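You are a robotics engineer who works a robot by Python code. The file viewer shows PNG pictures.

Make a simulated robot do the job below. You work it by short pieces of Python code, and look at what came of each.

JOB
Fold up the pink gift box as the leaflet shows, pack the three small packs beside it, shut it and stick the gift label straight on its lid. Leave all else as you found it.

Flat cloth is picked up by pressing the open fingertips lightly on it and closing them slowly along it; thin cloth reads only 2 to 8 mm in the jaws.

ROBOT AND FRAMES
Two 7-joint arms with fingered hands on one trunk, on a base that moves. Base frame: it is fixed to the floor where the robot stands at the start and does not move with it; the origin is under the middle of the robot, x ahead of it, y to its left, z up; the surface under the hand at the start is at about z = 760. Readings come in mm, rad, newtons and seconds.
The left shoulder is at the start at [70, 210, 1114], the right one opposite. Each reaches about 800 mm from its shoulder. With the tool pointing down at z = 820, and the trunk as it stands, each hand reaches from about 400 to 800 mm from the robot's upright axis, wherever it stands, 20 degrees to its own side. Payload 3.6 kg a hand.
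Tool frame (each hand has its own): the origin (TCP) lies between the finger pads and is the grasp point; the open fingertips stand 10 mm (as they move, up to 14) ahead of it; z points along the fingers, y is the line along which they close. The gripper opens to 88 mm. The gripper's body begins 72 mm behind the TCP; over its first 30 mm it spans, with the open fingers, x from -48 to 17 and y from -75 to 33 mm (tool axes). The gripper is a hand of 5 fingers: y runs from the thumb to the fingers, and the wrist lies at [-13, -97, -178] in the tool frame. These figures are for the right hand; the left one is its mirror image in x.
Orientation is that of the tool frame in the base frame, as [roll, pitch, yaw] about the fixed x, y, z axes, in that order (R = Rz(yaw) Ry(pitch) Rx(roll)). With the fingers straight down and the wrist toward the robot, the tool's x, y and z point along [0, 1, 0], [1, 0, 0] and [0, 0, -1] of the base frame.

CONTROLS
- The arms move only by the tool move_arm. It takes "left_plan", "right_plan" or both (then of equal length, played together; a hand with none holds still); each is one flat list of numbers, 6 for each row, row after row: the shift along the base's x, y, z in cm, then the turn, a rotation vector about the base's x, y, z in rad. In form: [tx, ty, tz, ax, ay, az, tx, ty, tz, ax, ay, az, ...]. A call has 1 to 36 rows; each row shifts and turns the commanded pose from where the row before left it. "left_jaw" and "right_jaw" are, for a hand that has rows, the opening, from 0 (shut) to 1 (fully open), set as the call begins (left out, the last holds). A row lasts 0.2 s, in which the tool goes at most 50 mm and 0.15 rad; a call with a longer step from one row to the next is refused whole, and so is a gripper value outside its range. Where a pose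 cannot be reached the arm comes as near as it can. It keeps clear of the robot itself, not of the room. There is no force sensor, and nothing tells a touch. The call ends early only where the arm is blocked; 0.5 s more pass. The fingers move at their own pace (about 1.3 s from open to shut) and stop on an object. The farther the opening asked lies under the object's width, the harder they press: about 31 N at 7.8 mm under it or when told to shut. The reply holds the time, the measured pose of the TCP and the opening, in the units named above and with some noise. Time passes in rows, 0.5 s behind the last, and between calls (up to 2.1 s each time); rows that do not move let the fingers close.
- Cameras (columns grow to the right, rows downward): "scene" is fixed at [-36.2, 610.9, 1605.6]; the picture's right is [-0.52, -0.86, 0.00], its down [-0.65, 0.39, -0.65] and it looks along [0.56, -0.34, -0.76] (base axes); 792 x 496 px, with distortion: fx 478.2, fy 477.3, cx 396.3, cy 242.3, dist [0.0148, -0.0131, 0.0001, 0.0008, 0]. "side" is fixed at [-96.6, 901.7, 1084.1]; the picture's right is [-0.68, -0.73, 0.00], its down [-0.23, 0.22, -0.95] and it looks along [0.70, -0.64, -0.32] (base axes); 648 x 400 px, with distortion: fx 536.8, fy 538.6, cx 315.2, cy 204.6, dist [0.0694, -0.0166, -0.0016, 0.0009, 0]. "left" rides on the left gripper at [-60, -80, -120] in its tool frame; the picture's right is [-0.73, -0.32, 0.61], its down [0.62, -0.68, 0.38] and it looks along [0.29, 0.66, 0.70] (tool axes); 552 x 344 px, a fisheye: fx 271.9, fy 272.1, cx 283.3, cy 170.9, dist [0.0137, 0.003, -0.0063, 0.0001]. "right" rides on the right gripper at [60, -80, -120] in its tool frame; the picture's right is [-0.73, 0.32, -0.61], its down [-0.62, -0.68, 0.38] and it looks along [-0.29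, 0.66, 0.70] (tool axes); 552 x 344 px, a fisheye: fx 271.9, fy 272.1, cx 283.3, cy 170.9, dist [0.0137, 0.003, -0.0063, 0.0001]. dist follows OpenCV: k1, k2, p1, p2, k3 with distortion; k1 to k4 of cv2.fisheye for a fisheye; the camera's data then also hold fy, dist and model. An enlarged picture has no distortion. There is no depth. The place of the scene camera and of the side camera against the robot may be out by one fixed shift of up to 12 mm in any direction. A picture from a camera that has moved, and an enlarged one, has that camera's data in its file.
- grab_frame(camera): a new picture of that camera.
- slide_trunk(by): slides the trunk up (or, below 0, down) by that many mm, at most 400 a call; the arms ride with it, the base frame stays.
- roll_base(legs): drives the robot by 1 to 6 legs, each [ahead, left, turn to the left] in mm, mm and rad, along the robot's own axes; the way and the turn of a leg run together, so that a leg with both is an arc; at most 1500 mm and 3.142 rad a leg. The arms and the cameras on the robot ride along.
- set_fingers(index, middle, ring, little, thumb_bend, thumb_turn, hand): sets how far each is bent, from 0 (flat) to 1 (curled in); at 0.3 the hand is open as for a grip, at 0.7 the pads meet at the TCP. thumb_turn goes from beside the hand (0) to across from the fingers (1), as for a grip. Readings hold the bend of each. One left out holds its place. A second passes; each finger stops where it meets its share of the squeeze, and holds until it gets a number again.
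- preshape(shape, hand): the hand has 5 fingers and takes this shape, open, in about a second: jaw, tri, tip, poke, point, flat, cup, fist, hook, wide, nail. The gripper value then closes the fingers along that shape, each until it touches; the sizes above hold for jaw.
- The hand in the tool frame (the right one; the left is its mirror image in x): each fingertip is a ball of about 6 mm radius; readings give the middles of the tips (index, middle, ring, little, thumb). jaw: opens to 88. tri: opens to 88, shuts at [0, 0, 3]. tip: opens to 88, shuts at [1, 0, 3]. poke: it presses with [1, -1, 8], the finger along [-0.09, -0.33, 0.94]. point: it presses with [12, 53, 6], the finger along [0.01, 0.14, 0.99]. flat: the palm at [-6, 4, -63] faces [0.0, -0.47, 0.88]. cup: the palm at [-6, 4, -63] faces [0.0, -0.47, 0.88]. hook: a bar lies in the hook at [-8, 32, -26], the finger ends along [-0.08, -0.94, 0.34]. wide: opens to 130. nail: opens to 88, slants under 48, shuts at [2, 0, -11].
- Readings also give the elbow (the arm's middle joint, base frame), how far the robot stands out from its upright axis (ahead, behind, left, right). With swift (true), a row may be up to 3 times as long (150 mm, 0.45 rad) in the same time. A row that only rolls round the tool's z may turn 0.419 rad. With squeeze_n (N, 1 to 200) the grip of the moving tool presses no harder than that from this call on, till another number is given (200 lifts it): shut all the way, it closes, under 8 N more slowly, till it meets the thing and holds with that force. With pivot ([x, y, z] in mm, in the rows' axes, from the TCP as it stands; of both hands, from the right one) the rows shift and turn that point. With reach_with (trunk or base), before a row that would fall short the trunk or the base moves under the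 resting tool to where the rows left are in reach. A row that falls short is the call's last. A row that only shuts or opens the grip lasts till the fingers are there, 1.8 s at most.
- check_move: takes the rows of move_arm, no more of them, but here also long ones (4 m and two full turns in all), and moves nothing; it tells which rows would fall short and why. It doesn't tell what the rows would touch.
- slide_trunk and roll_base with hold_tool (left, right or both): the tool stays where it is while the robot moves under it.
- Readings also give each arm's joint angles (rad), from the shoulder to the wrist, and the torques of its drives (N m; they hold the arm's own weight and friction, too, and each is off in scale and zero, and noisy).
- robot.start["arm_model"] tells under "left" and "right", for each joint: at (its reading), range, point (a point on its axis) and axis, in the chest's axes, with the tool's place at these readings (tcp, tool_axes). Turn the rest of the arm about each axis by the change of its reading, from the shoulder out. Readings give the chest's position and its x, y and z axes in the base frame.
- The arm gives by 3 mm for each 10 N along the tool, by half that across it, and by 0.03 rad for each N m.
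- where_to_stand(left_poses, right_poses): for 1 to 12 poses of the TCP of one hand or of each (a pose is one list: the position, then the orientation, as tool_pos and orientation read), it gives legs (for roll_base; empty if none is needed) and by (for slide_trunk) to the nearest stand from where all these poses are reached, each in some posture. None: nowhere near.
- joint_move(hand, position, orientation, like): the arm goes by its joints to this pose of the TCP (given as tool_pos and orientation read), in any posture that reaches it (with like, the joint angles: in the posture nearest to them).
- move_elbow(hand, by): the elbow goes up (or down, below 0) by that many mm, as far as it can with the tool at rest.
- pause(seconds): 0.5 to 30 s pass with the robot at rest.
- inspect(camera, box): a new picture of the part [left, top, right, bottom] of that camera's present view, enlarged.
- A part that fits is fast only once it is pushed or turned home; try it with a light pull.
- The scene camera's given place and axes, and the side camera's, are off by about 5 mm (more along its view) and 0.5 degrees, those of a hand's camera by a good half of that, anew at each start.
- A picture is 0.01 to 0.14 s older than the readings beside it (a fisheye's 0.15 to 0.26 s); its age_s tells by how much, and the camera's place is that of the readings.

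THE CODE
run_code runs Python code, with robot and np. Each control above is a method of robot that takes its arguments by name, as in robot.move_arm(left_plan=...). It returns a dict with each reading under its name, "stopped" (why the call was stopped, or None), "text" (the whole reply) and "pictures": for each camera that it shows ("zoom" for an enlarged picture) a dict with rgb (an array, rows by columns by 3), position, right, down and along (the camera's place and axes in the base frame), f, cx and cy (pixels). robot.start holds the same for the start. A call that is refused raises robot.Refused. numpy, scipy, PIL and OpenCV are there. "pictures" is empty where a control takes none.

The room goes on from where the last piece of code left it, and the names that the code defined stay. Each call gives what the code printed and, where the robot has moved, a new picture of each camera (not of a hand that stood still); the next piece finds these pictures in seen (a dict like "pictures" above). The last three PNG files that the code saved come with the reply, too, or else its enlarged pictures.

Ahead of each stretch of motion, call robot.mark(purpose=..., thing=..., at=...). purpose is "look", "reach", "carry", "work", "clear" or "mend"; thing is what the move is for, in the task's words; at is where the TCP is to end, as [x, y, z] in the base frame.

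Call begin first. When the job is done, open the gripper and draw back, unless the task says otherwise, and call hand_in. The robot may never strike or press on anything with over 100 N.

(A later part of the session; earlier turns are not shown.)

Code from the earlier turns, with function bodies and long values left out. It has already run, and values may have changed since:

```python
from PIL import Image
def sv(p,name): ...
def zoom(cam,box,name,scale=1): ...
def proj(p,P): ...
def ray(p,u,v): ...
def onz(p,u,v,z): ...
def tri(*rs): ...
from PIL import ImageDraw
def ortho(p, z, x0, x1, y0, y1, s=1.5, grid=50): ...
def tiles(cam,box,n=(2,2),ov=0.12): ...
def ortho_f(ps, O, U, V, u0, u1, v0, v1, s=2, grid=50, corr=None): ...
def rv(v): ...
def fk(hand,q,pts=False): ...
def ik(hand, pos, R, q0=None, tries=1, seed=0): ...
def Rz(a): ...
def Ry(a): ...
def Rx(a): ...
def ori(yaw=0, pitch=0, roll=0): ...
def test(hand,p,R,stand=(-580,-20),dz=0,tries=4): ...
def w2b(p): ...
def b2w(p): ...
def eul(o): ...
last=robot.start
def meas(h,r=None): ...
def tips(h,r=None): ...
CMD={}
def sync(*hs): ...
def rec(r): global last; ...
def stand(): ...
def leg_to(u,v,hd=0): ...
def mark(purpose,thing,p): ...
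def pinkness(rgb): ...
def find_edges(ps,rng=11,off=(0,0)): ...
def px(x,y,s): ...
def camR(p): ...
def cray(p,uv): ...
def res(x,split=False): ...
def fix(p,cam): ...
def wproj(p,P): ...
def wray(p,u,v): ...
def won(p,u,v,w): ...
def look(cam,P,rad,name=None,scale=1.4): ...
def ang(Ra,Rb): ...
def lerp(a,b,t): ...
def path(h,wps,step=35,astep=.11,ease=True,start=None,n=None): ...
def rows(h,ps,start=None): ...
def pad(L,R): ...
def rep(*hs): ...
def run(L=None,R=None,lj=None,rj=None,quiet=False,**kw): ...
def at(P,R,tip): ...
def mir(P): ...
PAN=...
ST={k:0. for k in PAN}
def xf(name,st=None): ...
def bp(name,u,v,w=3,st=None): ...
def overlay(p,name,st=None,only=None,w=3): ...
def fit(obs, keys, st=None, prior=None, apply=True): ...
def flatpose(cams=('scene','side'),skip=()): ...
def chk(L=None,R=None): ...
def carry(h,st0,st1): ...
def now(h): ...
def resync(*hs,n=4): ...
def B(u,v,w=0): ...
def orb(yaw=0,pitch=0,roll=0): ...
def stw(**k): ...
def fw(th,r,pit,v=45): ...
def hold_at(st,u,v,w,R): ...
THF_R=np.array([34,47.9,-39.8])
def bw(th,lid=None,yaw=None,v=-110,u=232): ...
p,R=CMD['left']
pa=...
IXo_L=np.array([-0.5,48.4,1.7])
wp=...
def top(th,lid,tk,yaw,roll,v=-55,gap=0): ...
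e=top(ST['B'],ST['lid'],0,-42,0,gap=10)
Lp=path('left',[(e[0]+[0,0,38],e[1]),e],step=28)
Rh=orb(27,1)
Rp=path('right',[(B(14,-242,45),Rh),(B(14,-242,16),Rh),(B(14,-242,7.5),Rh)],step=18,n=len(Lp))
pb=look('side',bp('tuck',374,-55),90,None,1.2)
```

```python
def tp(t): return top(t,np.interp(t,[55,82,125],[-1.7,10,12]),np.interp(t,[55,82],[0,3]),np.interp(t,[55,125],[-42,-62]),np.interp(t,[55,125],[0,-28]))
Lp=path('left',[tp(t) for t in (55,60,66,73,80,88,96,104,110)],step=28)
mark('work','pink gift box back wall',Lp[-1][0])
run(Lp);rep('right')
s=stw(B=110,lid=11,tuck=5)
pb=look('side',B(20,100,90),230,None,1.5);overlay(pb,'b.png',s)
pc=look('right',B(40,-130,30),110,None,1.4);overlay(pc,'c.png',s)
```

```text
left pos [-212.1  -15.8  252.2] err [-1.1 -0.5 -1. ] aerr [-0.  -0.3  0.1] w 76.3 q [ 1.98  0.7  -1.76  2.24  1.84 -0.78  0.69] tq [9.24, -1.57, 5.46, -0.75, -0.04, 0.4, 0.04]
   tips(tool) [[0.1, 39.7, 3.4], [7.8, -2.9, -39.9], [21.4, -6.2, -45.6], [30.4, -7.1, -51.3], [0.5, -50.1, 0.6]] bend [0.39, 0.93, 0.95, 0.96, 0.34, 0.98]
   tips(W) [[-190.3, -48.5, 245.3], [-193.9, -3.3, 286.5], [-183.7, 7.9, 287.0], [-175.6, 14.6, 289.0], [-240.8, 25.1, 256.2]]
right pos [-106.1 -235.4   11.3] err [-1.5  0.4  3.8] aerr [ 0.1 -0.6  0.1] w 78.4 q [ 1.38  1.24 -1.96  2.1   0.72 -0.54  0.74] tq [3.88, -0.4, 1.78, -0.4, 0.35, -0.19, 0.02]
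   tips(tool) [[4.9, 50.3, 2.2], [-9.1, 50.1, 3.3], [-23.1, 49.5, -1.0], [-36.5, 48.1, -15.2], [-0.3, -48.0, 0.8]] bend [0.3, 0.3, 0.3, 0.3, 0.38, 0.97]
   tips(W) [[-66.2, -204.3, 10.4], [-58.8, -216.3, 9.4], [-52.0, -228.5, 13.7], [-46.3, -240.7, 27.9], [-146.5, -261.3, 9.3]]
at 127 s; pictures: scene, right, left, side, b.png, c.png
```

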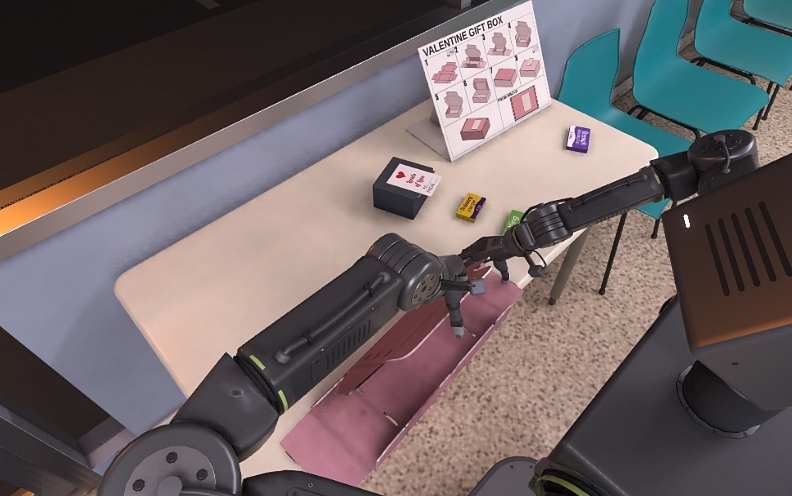

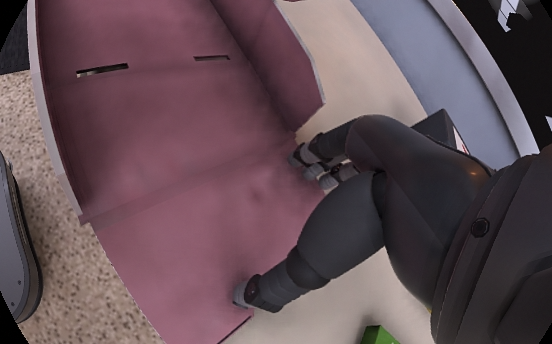

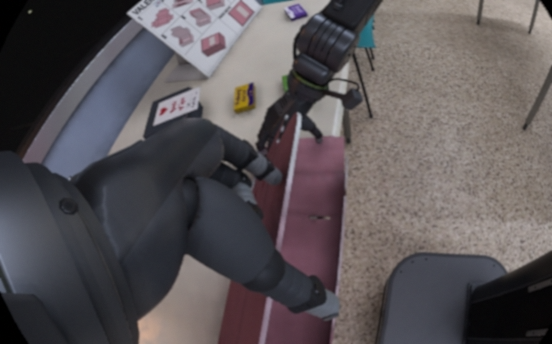

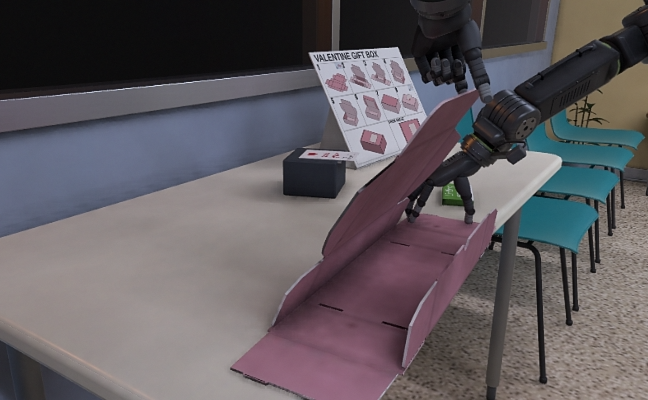

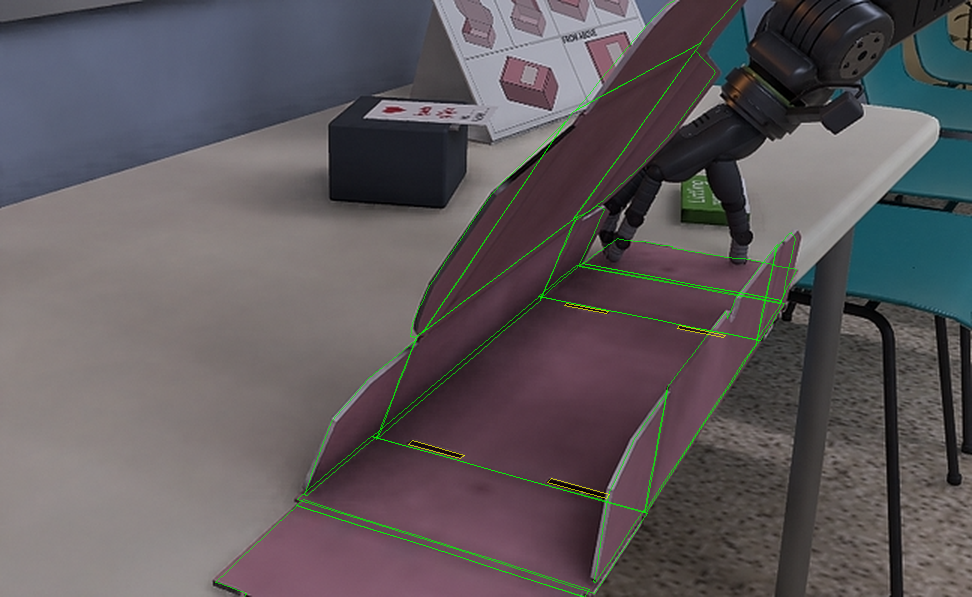

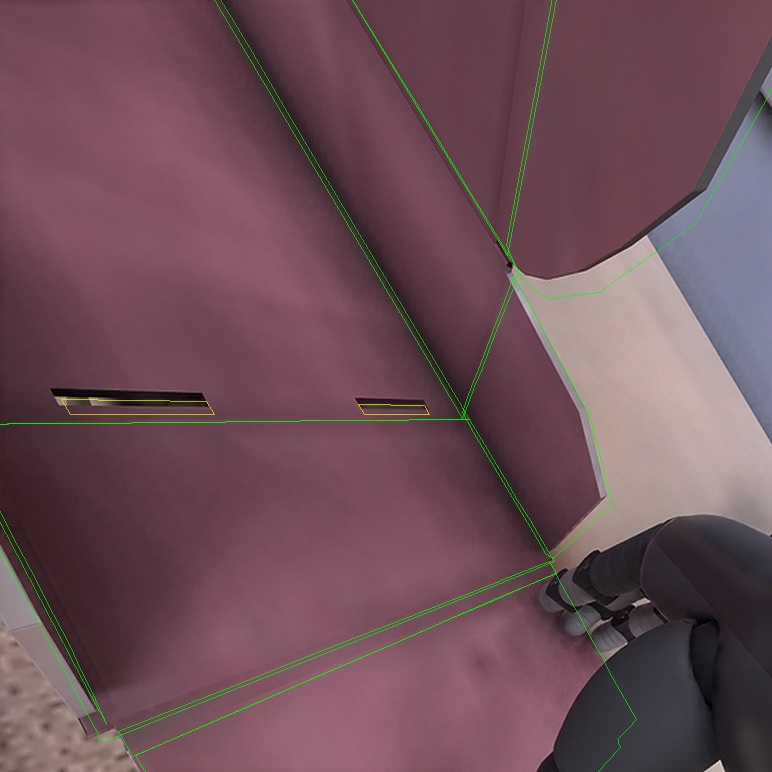

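```python
Lp=path('left',[tp(t) for t in (116,121,126)],step=25)
run(Lp,quiet=True)
pb=look('side',B(20,100,90),230,None,1.5);overlay(pb,'a.png',stw(B=126,lid=12,tuck=5))
def tp2(t,gap=0): return top(t,np.interp(t,[88,126],[0,12]),np.interp(t,[88,126],[0,3]),np.interp(t,[55,125],[-42,-62]),np.interp(t,[55,125],[0,-28]),gap=gap)
e=tp2(82,8)
Lp=path('left',[tp2(t) for t in (118,108,98,90)]+[e,(e[0]+[0,25,40],e[1])],step=35)
mark('clear','pink gift box lid',Lp[-1][0])
run(Lp)
ST.update(B=90,lid=0)
pb=look('side',B(20,100,120),290,None,1.6);overlay(pb,'b.png')
pc=look('right',B(40,-130,60),130,None,1.4);overlay(pc,'c.png')
```

```text
left pos [-35.1  20.  325.8] err [-1.6 -1.3 -2. ] aerr [-0.1 -0.3  0.1] w 83.2 q [ 2.03  0.55 -1.72  1.6   1.99 -1.07  0.3 ] tq [13.02, -0.41, 6.41, -1.66, 0.02, 0.37, -0.01]
   tips(tool) [[0.6, 49.5, 2.1], [7.8, -2.9, -39.9], [21.4, -6.2, -45.6], [30.4, -7.1, -51.3], [0.5, -50.1, 0.6]] bend [0.3, 0.93, 0.95, 0.96, 0.34, 0.98]
   tips(W) [[-0.7, -14.9, 318.8], [-23.8, 30.0, 363.7], [-15.6, 42.2, 367.1], [-8.9, 49.5, 371.1], [-69.8, 55.9, 330.0]]
at 135 s; pictures: scene, left, side, a.png, b.png, c.png
```

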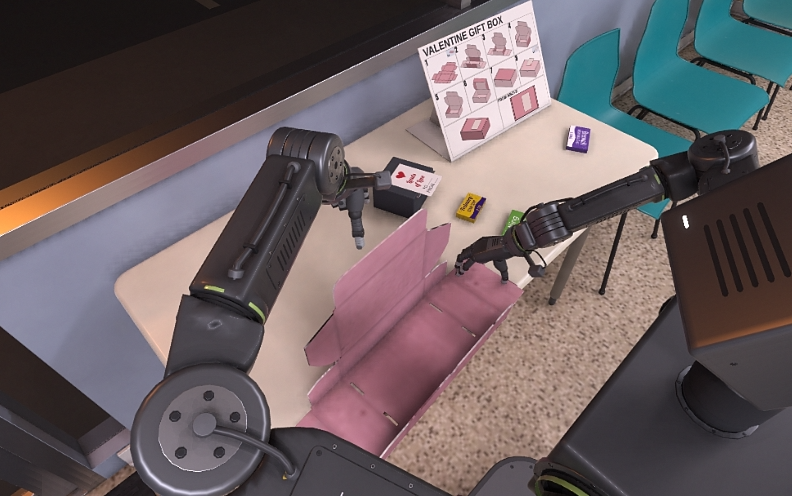

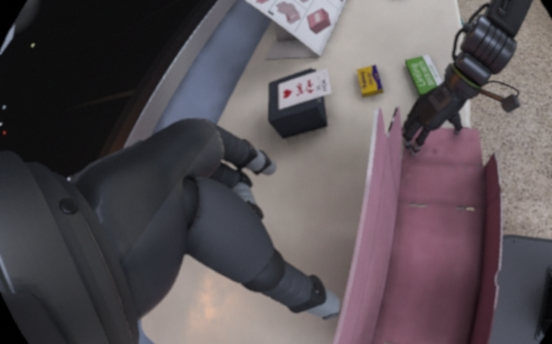

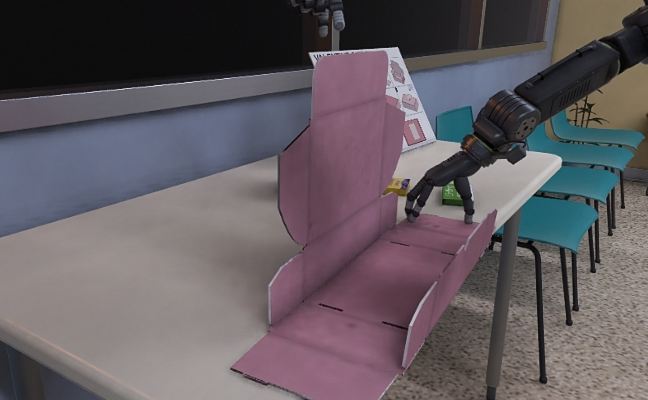

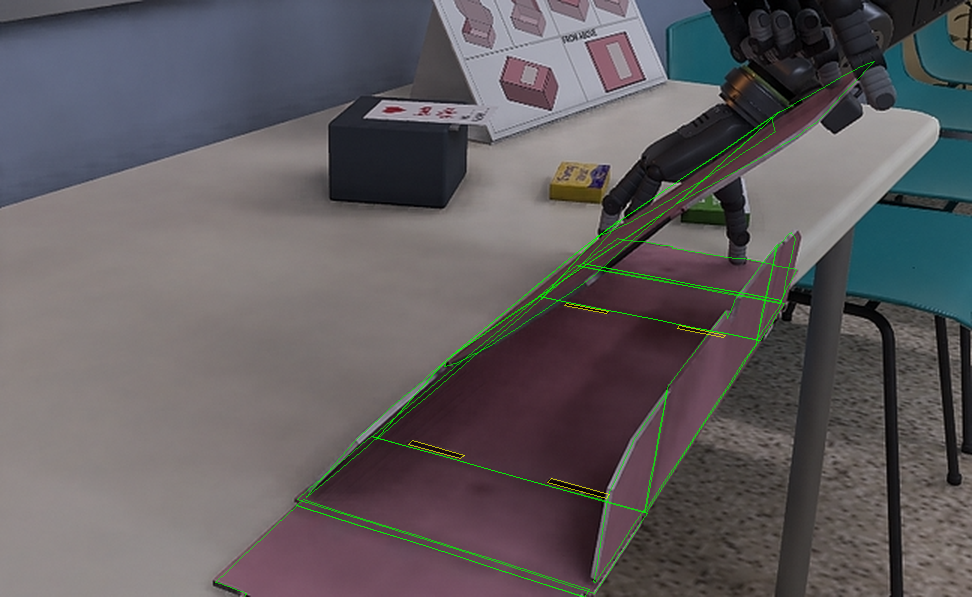

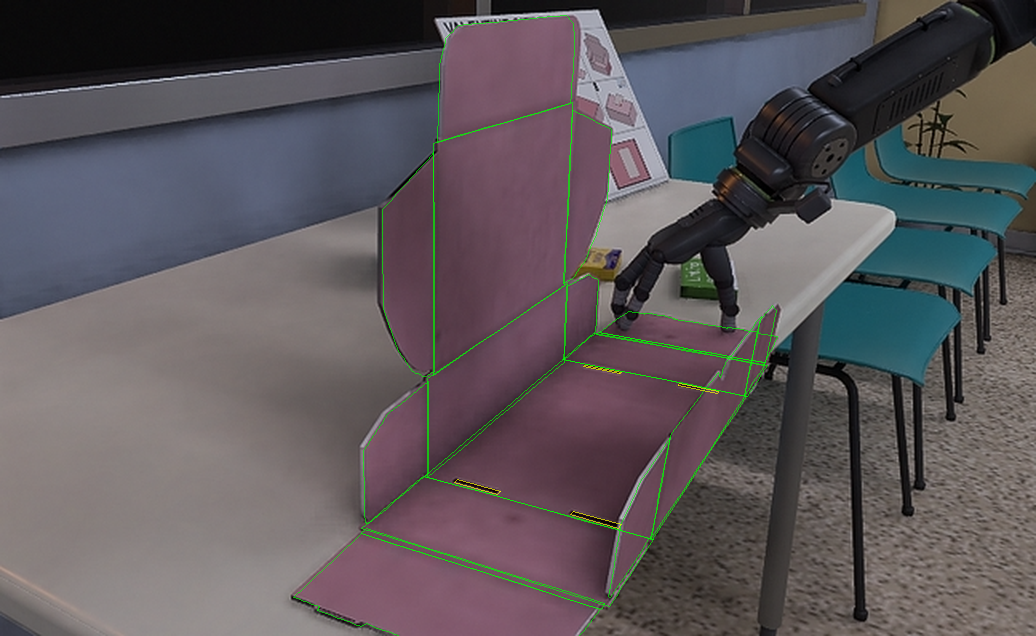

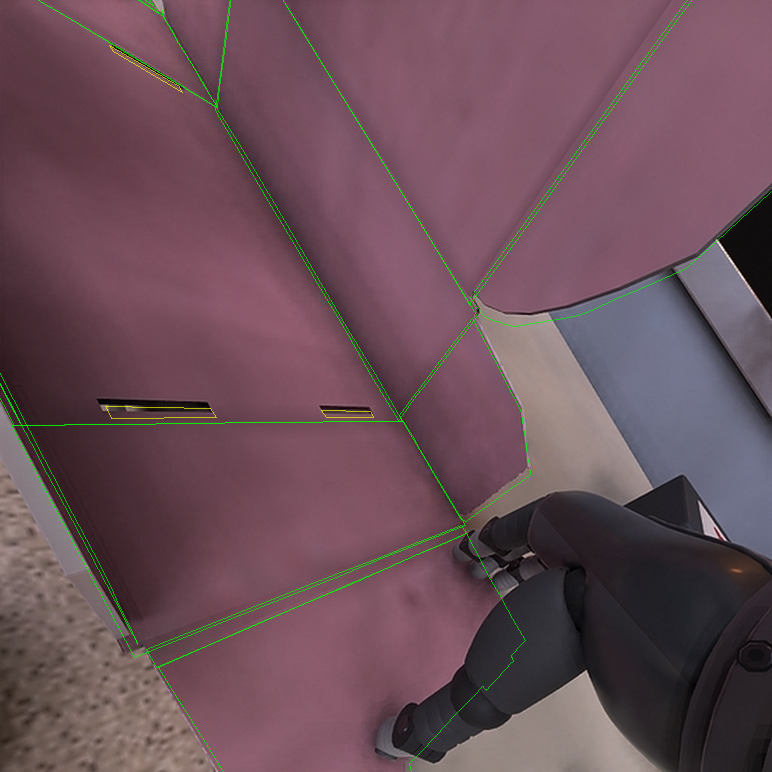

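```python
p,R=CMD['right']
Rp=path('right',[(p+[0,-5,45],R),(p+[-15,-15,95],R)],step=35)
mark('clear','pink gift box',Rp[-1][0])
run(None,Rp,quiet=True)
mark('reach','pink gift box front wall',Rp[-1][0]+[-80,0,0])
rec(robot.roll_base(legs=[[-80,0,0]]));print(stand());resync(n=3);rep()
def snap(name='a.png',cam='side',P=None,rad=290,sc=1.6,st=None,only=None):
    p=look(cam,B(20,60,110) if P is None else P,rad,None,sc);overlay(p,name,st,only);return p
pb=snap('b.png');pa=snap('a.png','scene',B(0,0,60),300,1.4)
```

```text
(np.float64(-631.1968544038132), np.float64(-4.800642531366372), np.float64(0.3011800454492253))
left pos [-119.5   17.1  326.1] err [-0.8 -1.3 -0.3] aerr [-0.  -0.  -0.2] w 83.2 q [ 2.03  0.55 -1.72  1.6   1.99 -1.07  0.3 ] tq [11.83, -1.25, 6.05, -1.53, 0.05, 0.37, 0.0]
   tips(tool) [[0.6, 49.5, 2.1], [7.8, -2.9, -39.9], [21.4, -6.2, -45.6], [30.4, -7.1, -51.3], [0.5, -50.1, 0.6]] bend [0.3, 0.93, 0.95, 0.96, 0.34, 0.98]
   tips(W) [[-85.1, -17.9, 319.2], [-108.2, 27.1, 364.0], [-99.9, 39.3, 367.4], [-93.2, 46.6, 371.4], [-154.0, 53.2, 330.2]]
right pos [-207.5 -252.5  101.9] err [-0.1 -2.3 -0.7] aerr [-0.2  0.1 -0. ] w 82.9 q [ 1.59  1.43 -1.88  2.27  1.1  -0.73  0.46] tq [6.13, -1.52, 5.24, -0.22, 0.01, 0.59, -0.01]
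   tips(tool) [[4.9, 50.3, 2.2], [-9.1, 50.1, 3.3], [-23.1, 49.5, -1.0], [-36.5, 48.1, -15.2], [1.3, -50.7, 1.5]] bend [0.3, 0.3, 0.3, 0.3, 0.35, 0.97]
   tips(W) [[-167.5, -221.6, 100.5], [-160.2, -233.6, 99.3], [-153.3, -245.8, 103.6], [-147.6, -258.0, 117.8], [-251.1, -278.4, 99.7]]
at 139 s; pictures: scene, right, left, side, b.png, a.png
```

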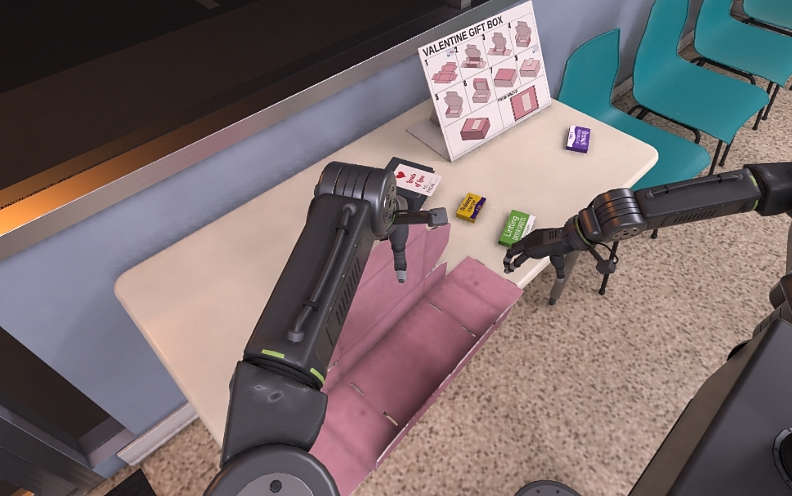

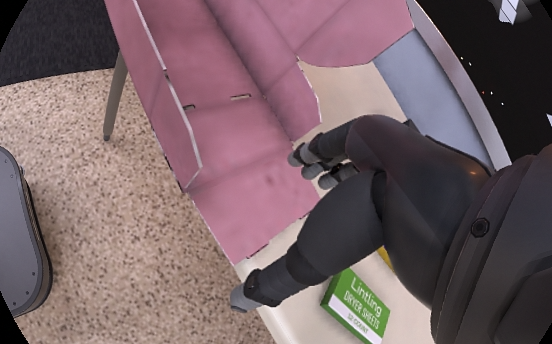

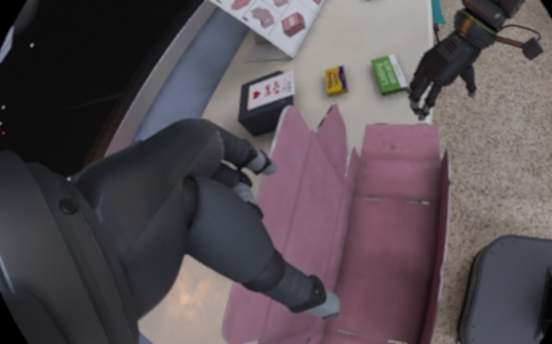

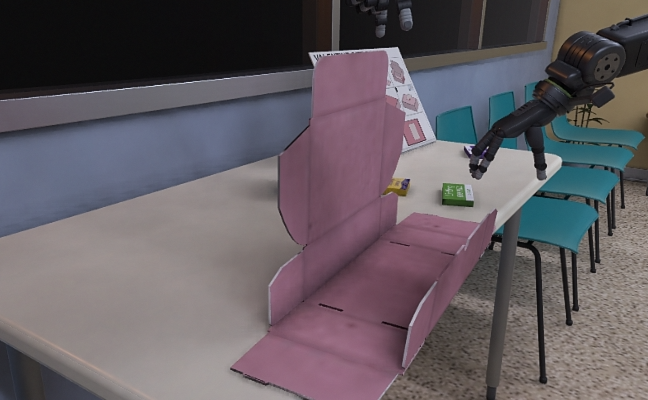

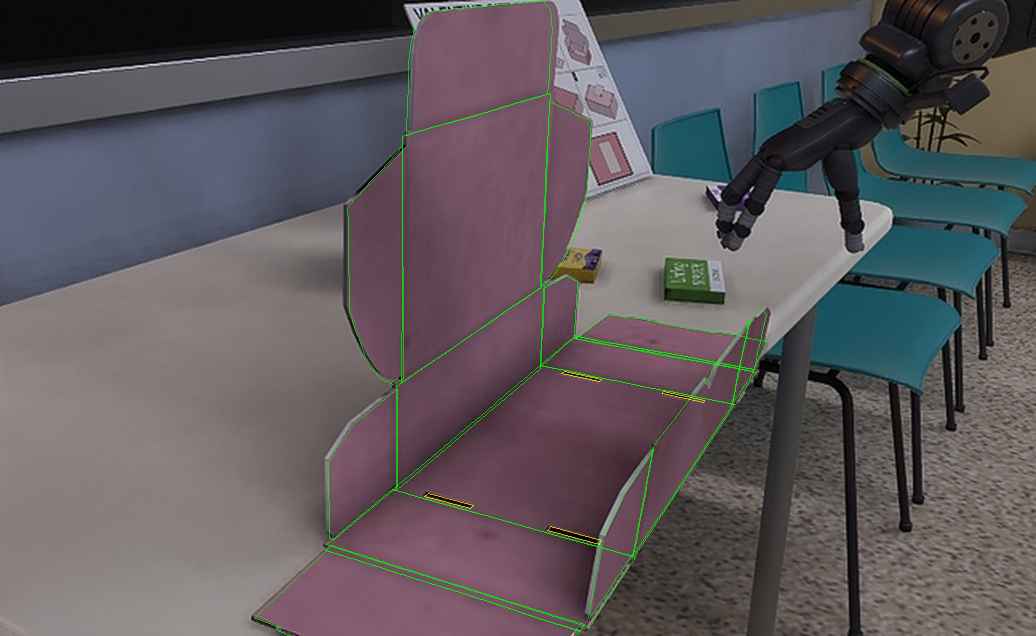

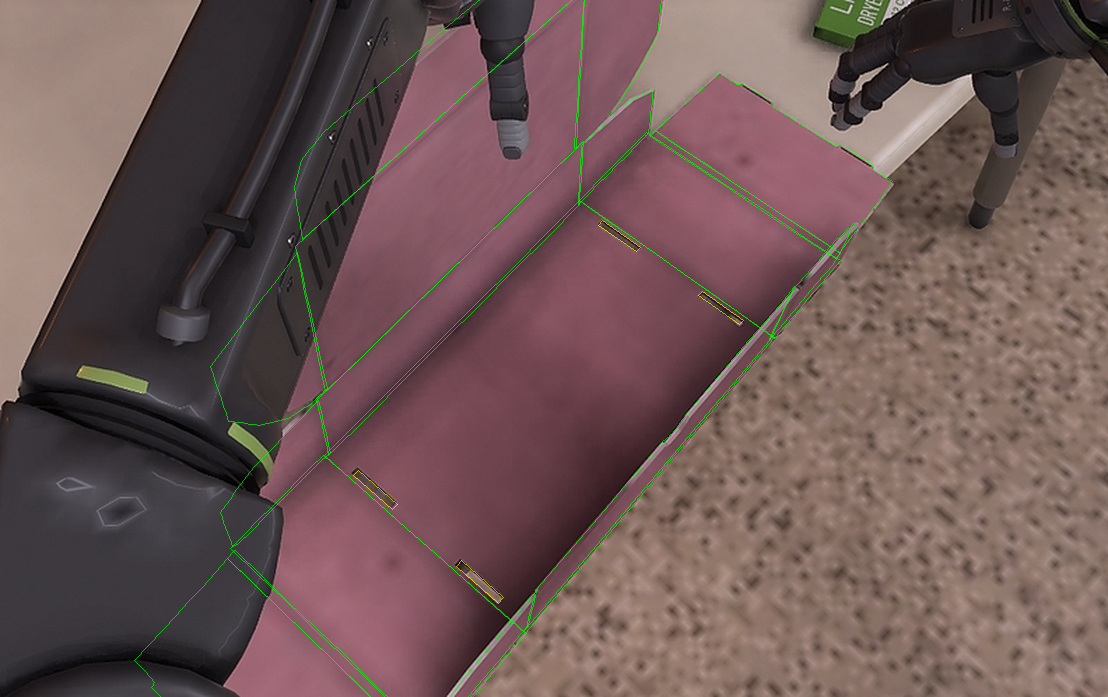

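```python
MCP=np.array([[6,17,-55],[-9,20,-53],[-23,18,-56],[-37,12,-60.]]);FL=[68,73,69,58]
def finger_pts(i,tip):
    m=MCP[i];L=np.array([.5,.31,.19])*FL[i];d=np.array(tip)-m;D=np.hypot(d[1],d[2])
    bs=np.linspace(0,1.9,96);e=L[0]+L[1]*np.exp(1j*bs)+L[2]*np.exp(1j*bs*1.7);k=np.argmin(abs(abs(e)-D));b=bs[k]
    a=np.arctan2(d[2],d[1])-np.angle(e[k]);z=np.cumsum([0,L[0]*np.exp(1j*a),L[1]*np.exp(1j*(a+b))])
    return [np.array([m[0]+d[0]*f,m[1]+q.real,m[2]+q.imag]) for f,q in zip((0,.5,.8),z)]+[np.array(tip,float)]
def hand_model(h,tp=None,nail=False):
    tp=np.array(tp if tp is not None else last[h+'_fingertips'],float).copy()
    if h=='left': tp[:,0]*=-1
    S=[]
    def cap(a,b,r0,r1,nm):
        a=np.array(a,float);b=np.array(b,float);n=max(2,int(np.linalg.norm(b-a)/min(r0,r1)*1.5)+1)
        for t in np.linspace(0,1,n):S.append((*(a+(b-a)*t),r0+(r1-r0)*t,nm))
    for i,nm in enumerate(['index','middle','ring','little']):
        P=finger_pts(i,tp[i]);cap(P[0],P[1],8,7.5,nm+'1');cap(P[1],P[2],7.5,7,nm+'2');cap(P[2],P[3],6.5,6,nm+'3')
    for x in (2,-14,-32): cap((x,10,-62),(-13+(x+13)*.6,-42,-100),13,20,'palm')
    T=tp[4];C=np.array([6,-30,-80.])
    if T[0]>15: M=np.array([26,2,-62.]);I=M+(T-M)*.65
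    elif T[2]<-6 and abs(T[1])<40: I=T+[0,-17,-4];M=I+[0,7,-31]
    else: I=T+[0,2+(-50-T[1])*.45,-17];M=np.array([2,-38+(T[1]+50)*.35,-48])
    cap(C,M,14,11,'thenar');cap(M,I,9,8,'thumb2');cap(I,T,7.5,6.5,'thumb3')
    cap((-13,-62,-131),(-13,-97,-178),38,48,'wrist')
    cap((25,-70,-140),(62,-88,-128),8,8,'camarm');S.append((63,-89,-129,20,'cam'))
    A=np.array([s[:4] for s in S])
    if h=='left':A[:,0]*=-1
    return A,[s[4] for s in S]
from matplotlib.path import Path as MP
```

```text
Traceback (most recent call last):
  File "code49", line 28, in <module>
    from matplotlib.path import Path as MP
ModuleNotFoundError: No module named 'matplotlib'
at 139 s; pictures: none, as the robot has not moved
```

```python
def pdist(name,X,st):
    R,t=xf(name,st);Q=(X-t)@R;poly=np.array(PAN[name][3],float)
    a=poly;b=np.roll(poly,-1,0);d=b-a;q=Q[:,None,:2]-a[None]
    tt=np.clip((q*d).sum(2)/(d*d).sum(1),0,1);de=np.linalg.norm(q-tt[...,None]*d,axis=2).min(1)
    y=Q[:,None,1];cr=((a[:,1]>y)!=(b[:,1]>y))&(Q[:,None,0]<a[:,0]+(y-a[:,1])*d[:,0]/np.where(d[:,1]==0,1e-9,d[:,1]))
    de[cr.sum(1)%2==1]=0
    return np.hypot(de,np.maximum(abs(Q[:,2]-1.5)-1.5,0))
def place(pose,M): return pose[0]+M[0][:,:3]@pose[1].T
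def clear(h,pose,st=None,M=None,thr=6,other=None,skip=()):
    M=M or hand_model(h);X=place(pose,M);r=M[0][:,3];o=[]
    for k in PAN:
        if k in skip: continue
        d=pdist(k,X,st or ST)-r
        seen_={}
        for i in np.where(d<thr)[0]: seen_[M[1][i]]=min(seen_.get(M[1][i],99),d[i])
        o+=[f"{k}:{n}:{v:.0f}" for n,v in sorted(seen_.items(),key=lambda a:a[1])[:3]]
    dt=np.where(X[:,0]>-171,X[:,2],np.hypot(X[:,0]+171,np.maximum(X[:,2]+13,0))-13)-r
    if dt.min()<thr and 'table' not in skip:o.append(f"table:{M[1][dt.argmin()]}:{dt.min():.0f}")
    if other:
        M2=other[1];Y=place(other[0],M2);D=np.linalg.norm(X[:,None]-Y[None],axis=2)-r[:,None]-M2[0][None,:,3];i,j=np.unravel_index(D.argmin(),D.shape)
        if D.min()<25:o.append(f"HAND {M[1][i]}-{M2[1][j]}:{D.min():.0f}")
    return ' '.join(o)
def drawhand(im,p,pose,M):
    d=ImageDraw.Draw(im,'RGBA');X=place(pose,M);uv=wproj(p,X);k=p['f']/np.linalg.norm(w2b(X)-p['position'],axis=1)
    for (a,b),r in zip(uv,M[0][:,3]*k): d.ellipse([a-r,b-r,a+r,b+r],outline=(255,200,0,120))
MR=hand_model('right');ML=hand_model('left')
p=look('side',CMD['right'][0]+[-30,0,80],190,None,1.4);im=Image.fromarray(p['rgb']);drawhand(im,p,meas('right'),MR);im.save('a.png')
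HL=(B(22,35,7.5),orb(-88,0,9))
print('hold',clear('left',HL,stw(F=131),ML))
RING=np.array([-23.1,49.5,-1.0]);MIDo=np.array([-9.1,50.1,3.3])
def fr(th,off=-6.5,r=56): return at(bp('F',-79.5-r,-30,off,stw(F=th)),orb(np.interp(th,[85,131],[12,20]),8),MIDo)
for t in (85,100,115,131): print(t,clear('right',fr(t),stw(F=t),MR,other=(HL,ML)))
```

```text
hold base:index3:-3 base:thumb3:-3 table:index3:-0
85 F:middle2:-4 F:middle3:-4 F:ring2:-3
100 F:ring3:-1 F:middle2:-1 F:middle3:-0
115 F:ring3:-0 F:middle3:1 F:middle2:3
131 F:ring3:0 F:middle3:0 F:index3:5
at 139 s; pictures: a.png
```

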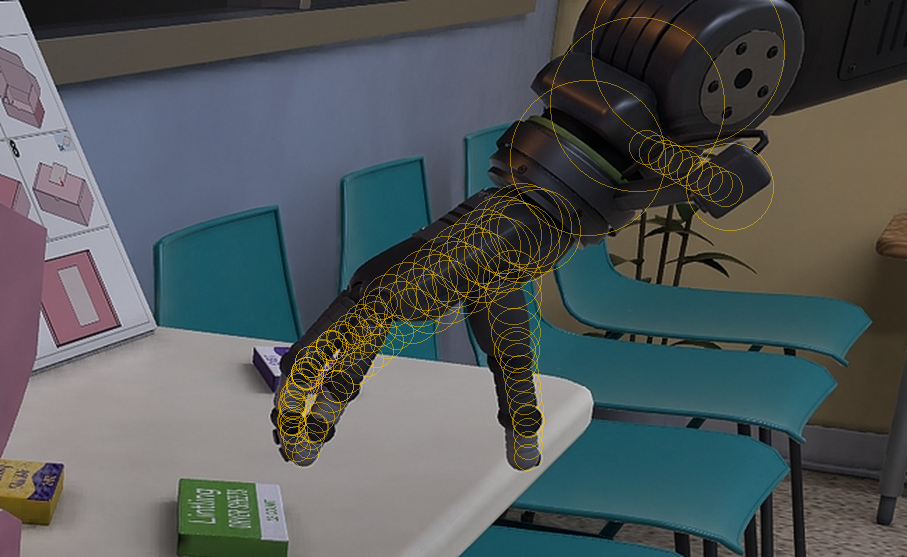

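```python
MCP=np.array([[6,25,-60],[-9,28,-59],[-23,26,-61],[-37,19,-64.]])
_hm=hand_model
def hand_model(h,tp=None):
    A,n=_hm(h,tp);A=A.copy()
    for i,k in enumerate(n):
        if k=='palm':A[i,1:3]+=[7,-5]
        if k in('thenar',):A[i,1]-=4
    s=1 if h=='right' else -1
    return np.r_[A,[[-13*s,-48,-120,35]]],n+['flange']
MR=hand_model('right');ML=hand_model('left')
Lp=path('left',[(B(0,40,250),orb(-72,-3,5)),(B(15,37,110),orb(-86,0,9)),(B(22,35,20),HL[1]),HL],step=40)
e=fr(ST['F'],-18)
Rp=path('right',[(e[0]+[-10,-70,25],orb(18,6)),e],n=len(Lp))
for a,b in zip(Lp,Rp): print(clear('left',a,ST,ML,thr=10,other=(b,MR)),'|',clear('right',b,ST,MR))
wp=[fr(t) for t in (88,100,110,120,130)]
if chk(Lp,Rp+path('right',wp,start=e)):
    mark('reach','pink gift box front wall',e[0])
    run(Lp,Rp)
```

```text
| 
 | 
 | 
 | 
 | 
 | 
 | 
 | 
 | 
 | 
 | 
base:index3:-3 base:thumb3:-3 base:index2:8 table:index3:-0 | 
CHECK 14 right hand would fall short: row 5, 6, 7, 8 (row 5: joint 4 at its end (1 is at the shoulder); short by 13.0 mm and 0.017 rad; another posture of the arm reaches the last pose; with reach_with the robot looks for a place from which the rows are in reach)
at 139 s; pictures: scene, side
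```

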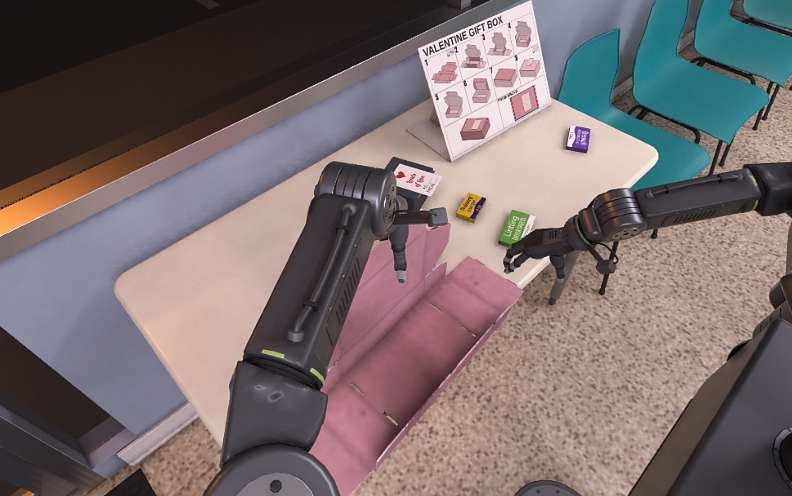

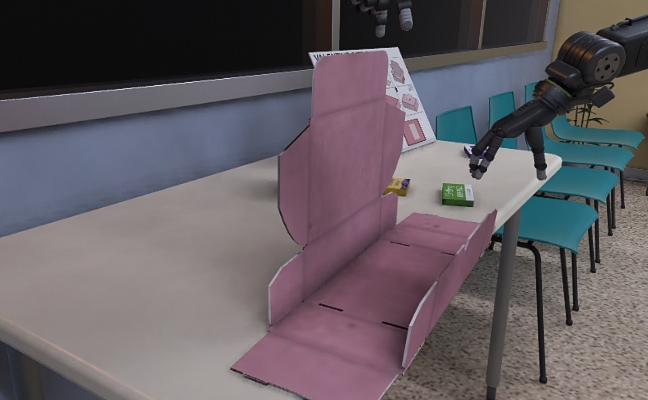

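```python
def touch(pose,panel,st,M,gap=0,side=-1):
    R,t=xf(panel,st);n=R[:,2]*side;p=pose[0]+n*45
    for _ in range(60):
        d=(pdist(panel,place((p,pose[1]),M),st)-M[0][:,3]).min()
        if d<0.05:break
        p=p-n*max(d*.9,.05)
    return (p+n*gap,pose[1])
def fr(th,gap=0):
    s=stw(F=th);return touch(at(bp('F',-79.5-52,-20,-7,s),orb(np.interp(th,[85,131],[34,24]),np.interp(th,[85,131],[0,8])),MIDo),'F',s,MR,gap)
e=fr(ST['F'],8)
Rp=path('right',[(e[0]+[38,-60,55],orb(38,-4)),(e[0]+[2,-5,28],e[1]),e],n=len(Lp))
wp=[fr(t) for t in (88,100,110,120,130)]
for a,b in list(zip(Lp,Rp))[4:]: print(clear('right',b,ST,MR),end=' | ')
for t,b in zip((88,100,110,120,130),wp): print(clear('right',b,stw(F=t),MR,other=(HL,ML)))
if chk(Lp,Rp+path('right',wp,start=e)):
    mark('reach','pink gift box front wall',e[0])
    run(Lp,Rp)
    Rp=path('right',wp,step=12);mark('work','pink gift box front wall',Rp[-1][0])
    run(None,Rp)
    pb=snap('b.png','side',B(-40,60,50),200,1.5,stw(F=130))
```

```text
|  |  |  |  |  |  |  | F:little3:0 F:ring2:3 F:ring3:4
F:little3:0 F:ring2:2 F:ring3:3
F:ring3:0 F:little3:1 F:ring2:2
F:ring3:0 F:middle3:3 F:little3:4
F:ring3:0 F:middle3:1
CHECK 16 every row is in reach
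left pos [-118.5   40.9    9.3] err [3.1 0.1 1.8] aerr [-0.   0.1 -0.2] w 82.2 q [ 1.42  0.59 -1.91  1.61  1.63 -0.52 -0.58] tq [9.21, 0.14, 2.8, 0.6, -0.16, -0.21, 0.02]
   tips(tool) [[-0.5, 50.2, 2.0], [7.8, -2.9, -39.9], [21.4, -6.2, -45.6], [30.4, -7.1, -51.3], [-0.1, -50.4, 0.8]] bend [0.3, 0.93, 0.95, 0.96, 0.35, 0.98]
   tips(W) [[-112.5, -8.9, 7.3], [-117.3, 44.0, 50.0], [-105.3, 48.8, 57.7], [-97.4, 50.7, 64.7], [-124.6, 91.0, 8.5]]
right pos [-295.2  -53.    53.6] err [ 2.2 -2.2 -0.2] aerr [-0.1  0.2  0.1] w 82.9 q [ 1.31  0.78 -1.87  2.47  0.46 -1.17  1.25] tq [9.28, 0.38, 4.52, 1.4, -0.31, 0.3, 0.04]
   tips(tool) [[4.9, 50.3, 2.2], [-9.1, 50.1, 3.3], [-23.1, 49.5, -1.0], [-36.5, 48.1, -15.2], [1.3, -50.7, 1.5]] bend [0.3, 0.3, 0.3, 0.3, 0.35, 0.97]
   tips(W) [[-259.3, -17.5, 51.3], [-250.6, -28.4, 50.1], [-242.2, -39.6, 54.4], [-234.8, -50.9, 68.6], [-335.3, -84.1, 52.3]]
right pos [-235.6  -40.6   43. ] err [ 3.3 -3.4 -0.2] aerr [-0.   0.  -0.1] w 83.0 q [ 1.24  0.73 -1.82  2.33  0.28 -1.18  1.39] tq [10.63, 0.93, 5.56, -0.4, -0.87, 0.06, 0.0]
   tips(tool) [[4.9, 50.3, 2.2], [-9.1, 50.1, 3.3], [-23.1, 49.0, 1.4], [-36.5, 48.1, -15.2], [1.3, -50.7, 1.5]] bend [0.3, 0.3, 0.31, 0.31, 0.34, 0.97]
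   tips(W) [[-194.3, -11.8, 47.6], [-187.5, -24.1, 46.5], [-181.8, -36.9, 48.3], [-178.0, -50.1, 64.6], [-279.9, -64.0, 34.7]]
at 145 s; pictures: scene, right, left, side, b.png
```

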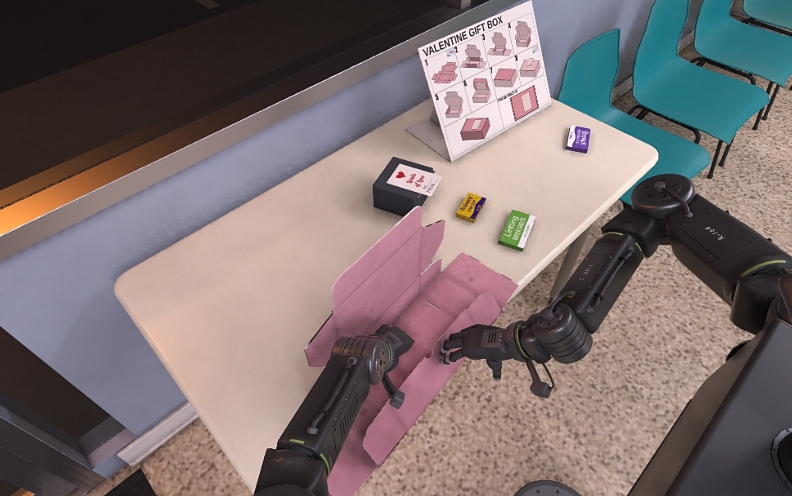

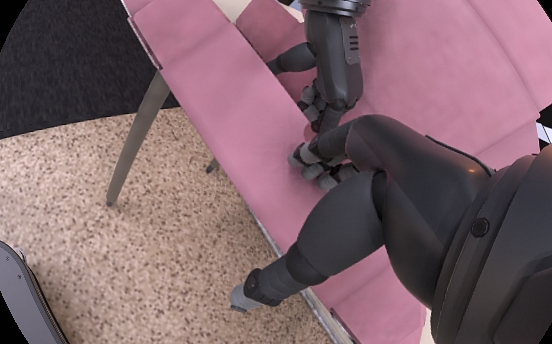

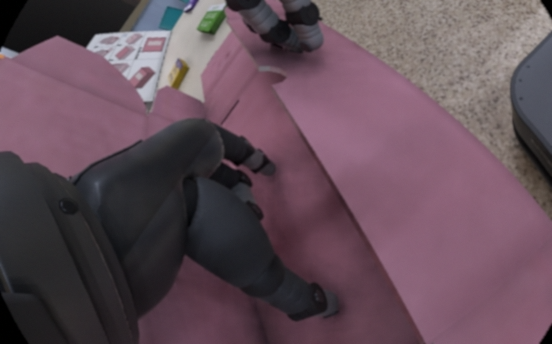

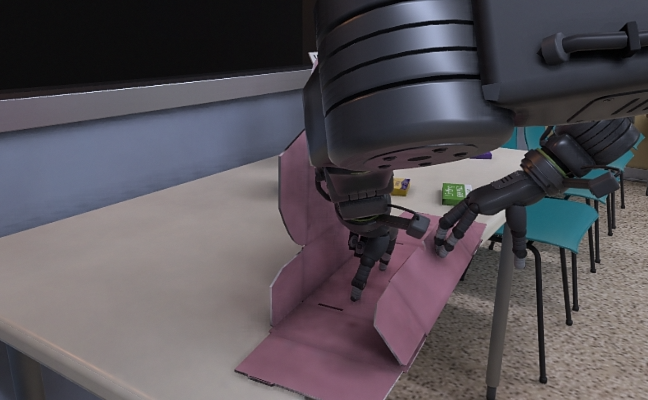

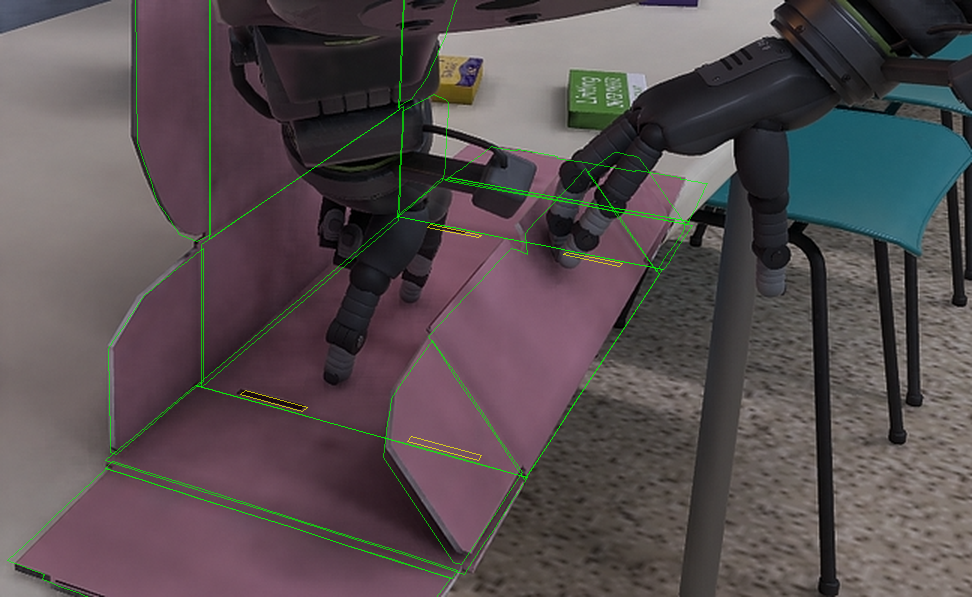

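```python
s=stw(F=90,yaw=7.5,u=-137)
def ear_pose(name,ang_,yaw,pit,M,tip,r=52,h=36,gap=0,st=None,roll=0):
    s=dict(st or ST);s[name]=ang_;su=-1 if name[1]=='F' else 1;sv=1 if name[2]=='L' else -1
    return touch(at(bp(name,su*(78+h),sv*(118+r),-7,s),Rz(s['yaw'])@ori(yaw,pit,roll),tip),name,s,M,gap)
e=ear_pose('eFR',0,22,4,MR,MIDo,r=42,gap=12,st=s)
Rp=path('right',[fr(115),fr(100),fr(86,6),e],step=28)
if chk(None,Rp):
    mark('reach','pink gift box ear',e[0])
    run(None,Rp)
    pb=snap('b.png','side',B(-20,100,50),170,1.5,s);pc=snap('c.png','right',B(-40,-150,30),120,1.4,s);pa=snap('a.png','scene',B(0,-130,40),200,1.4,s)
```

```text
CHECK 9 every row is in reach
right pos [-268.6 -188.    33.5] err [ 1.1 -2.7 -2.3] aerr [0.1 0.1 0.1] w 82.9 q [ 1.29  1.3  -1.95  2.45  0.32 -0.8   1.13] tq [5.66, 1.63, 4.31, 1.17, -0.34, 0.35, 0.07]
   tips(tool) [[4.9, 50.3, 2.2], [-9.1, 50.1, 3.3], [-23.0, 50.4, -0.1], [-35.8, 46.0, -16.3], [1.3, -50.7, 1.5]] bend [0.3, 0.3, 0.3, 0.31, 0.34, 0.97]
   tips(W) [[-227.3, -158.8, 34.8], [-220.5, -171.1, 33.7], [-213.5, -183.1, 37.0], [-212.0, -197.0, 52.9], [-313.1, -211.8, 28.6]]
at 152 s; pictures: scene, right, side, b.png, c.png, a.png
```

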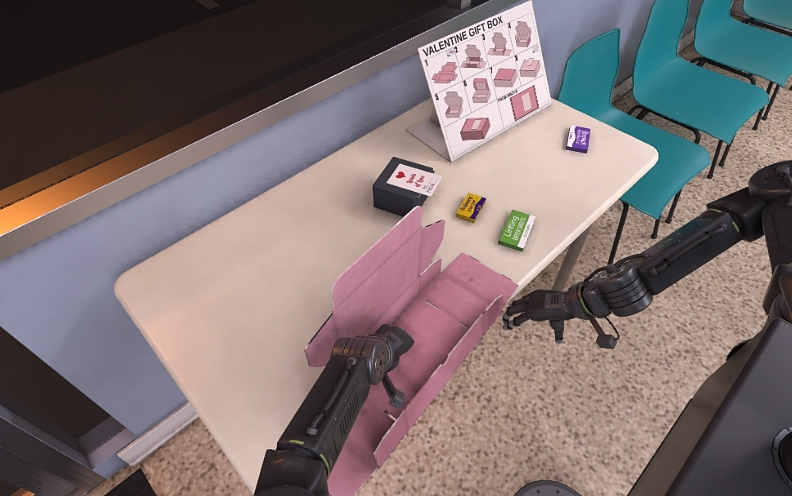

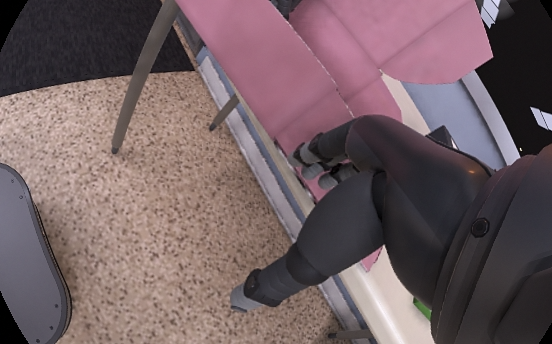

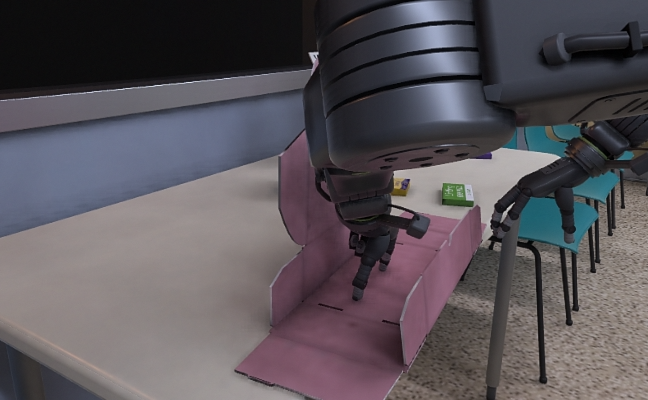

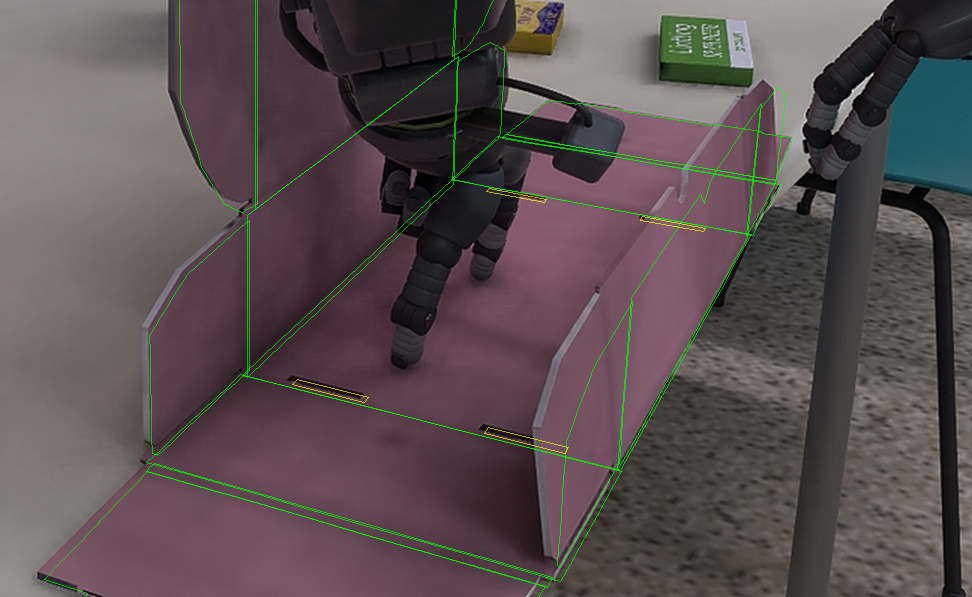

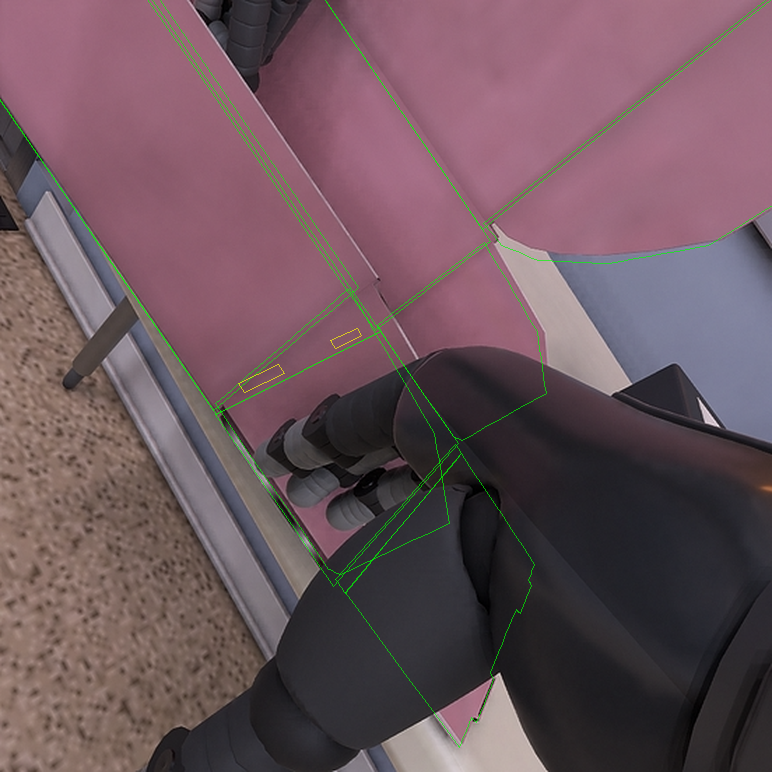

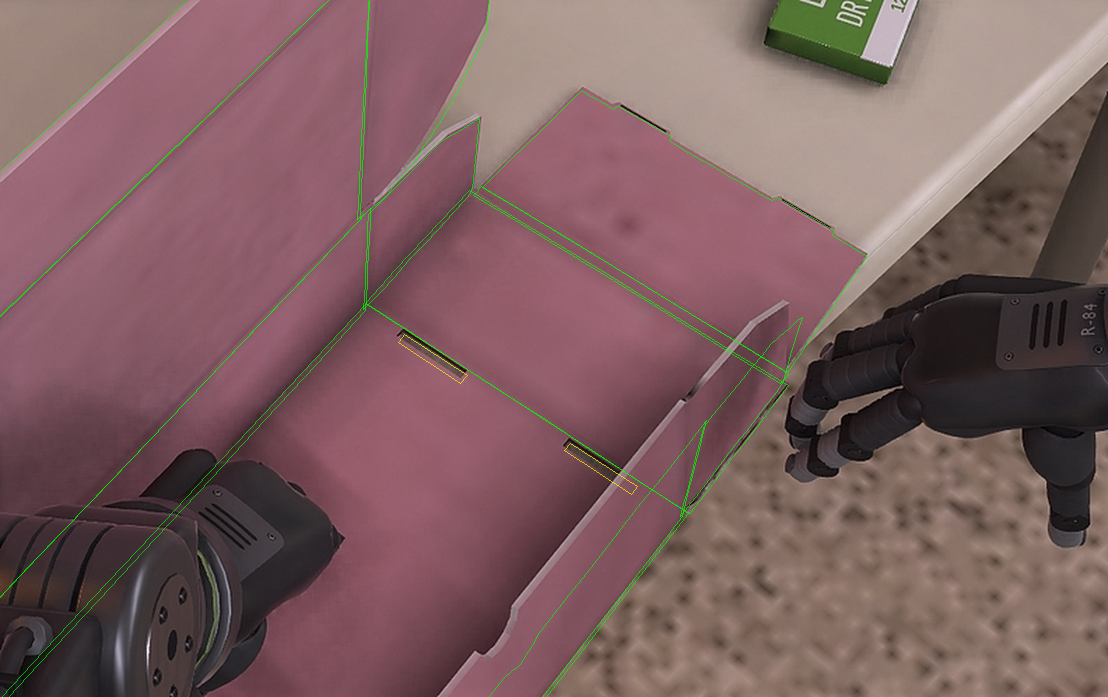

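```python
ST.update(s)
fit([(pa,(583,87),'IR',(73,-274,3)),(pa,(867,254),'IR',(-73,-274,3)),(pa,(433,354),'base',(41.5,-116.7,3)),(pb,(326,388),'base',(41.5,116.7,3)),(pb,(38,574),'IL',(73,274,3)),(pb,(143,460),'SL',(80,197,3)),
(pa,(680,401),'F',(-151,-119.5,3)),(pa,(783,299),'F',(-132,-194.7,3)),(pb,(534,427),'F',(-132,194.7,3)),(pb,(596,288),'F',(-151,119.5,3)),(pb,(147,327),'eBL',(134,196,3)),(pa,(481,118),'eBR',(134,-196,3)),(pb,(173,90),'wL',(218,176,3))],['u','v','yaw','F','B'])
overlay(pa,'a.png')
```

```text
{'u': -134.6, 'v': 2.0, 'yaw': 7.2, 'F': 99.1, 'B': 89.4} res [0.3 0.8 0.3 0.6 0.8 1.1 0.2 1.5 1.9 0.8 1.3 2.3 2.8]
at 152 s; pictures: a.png
```

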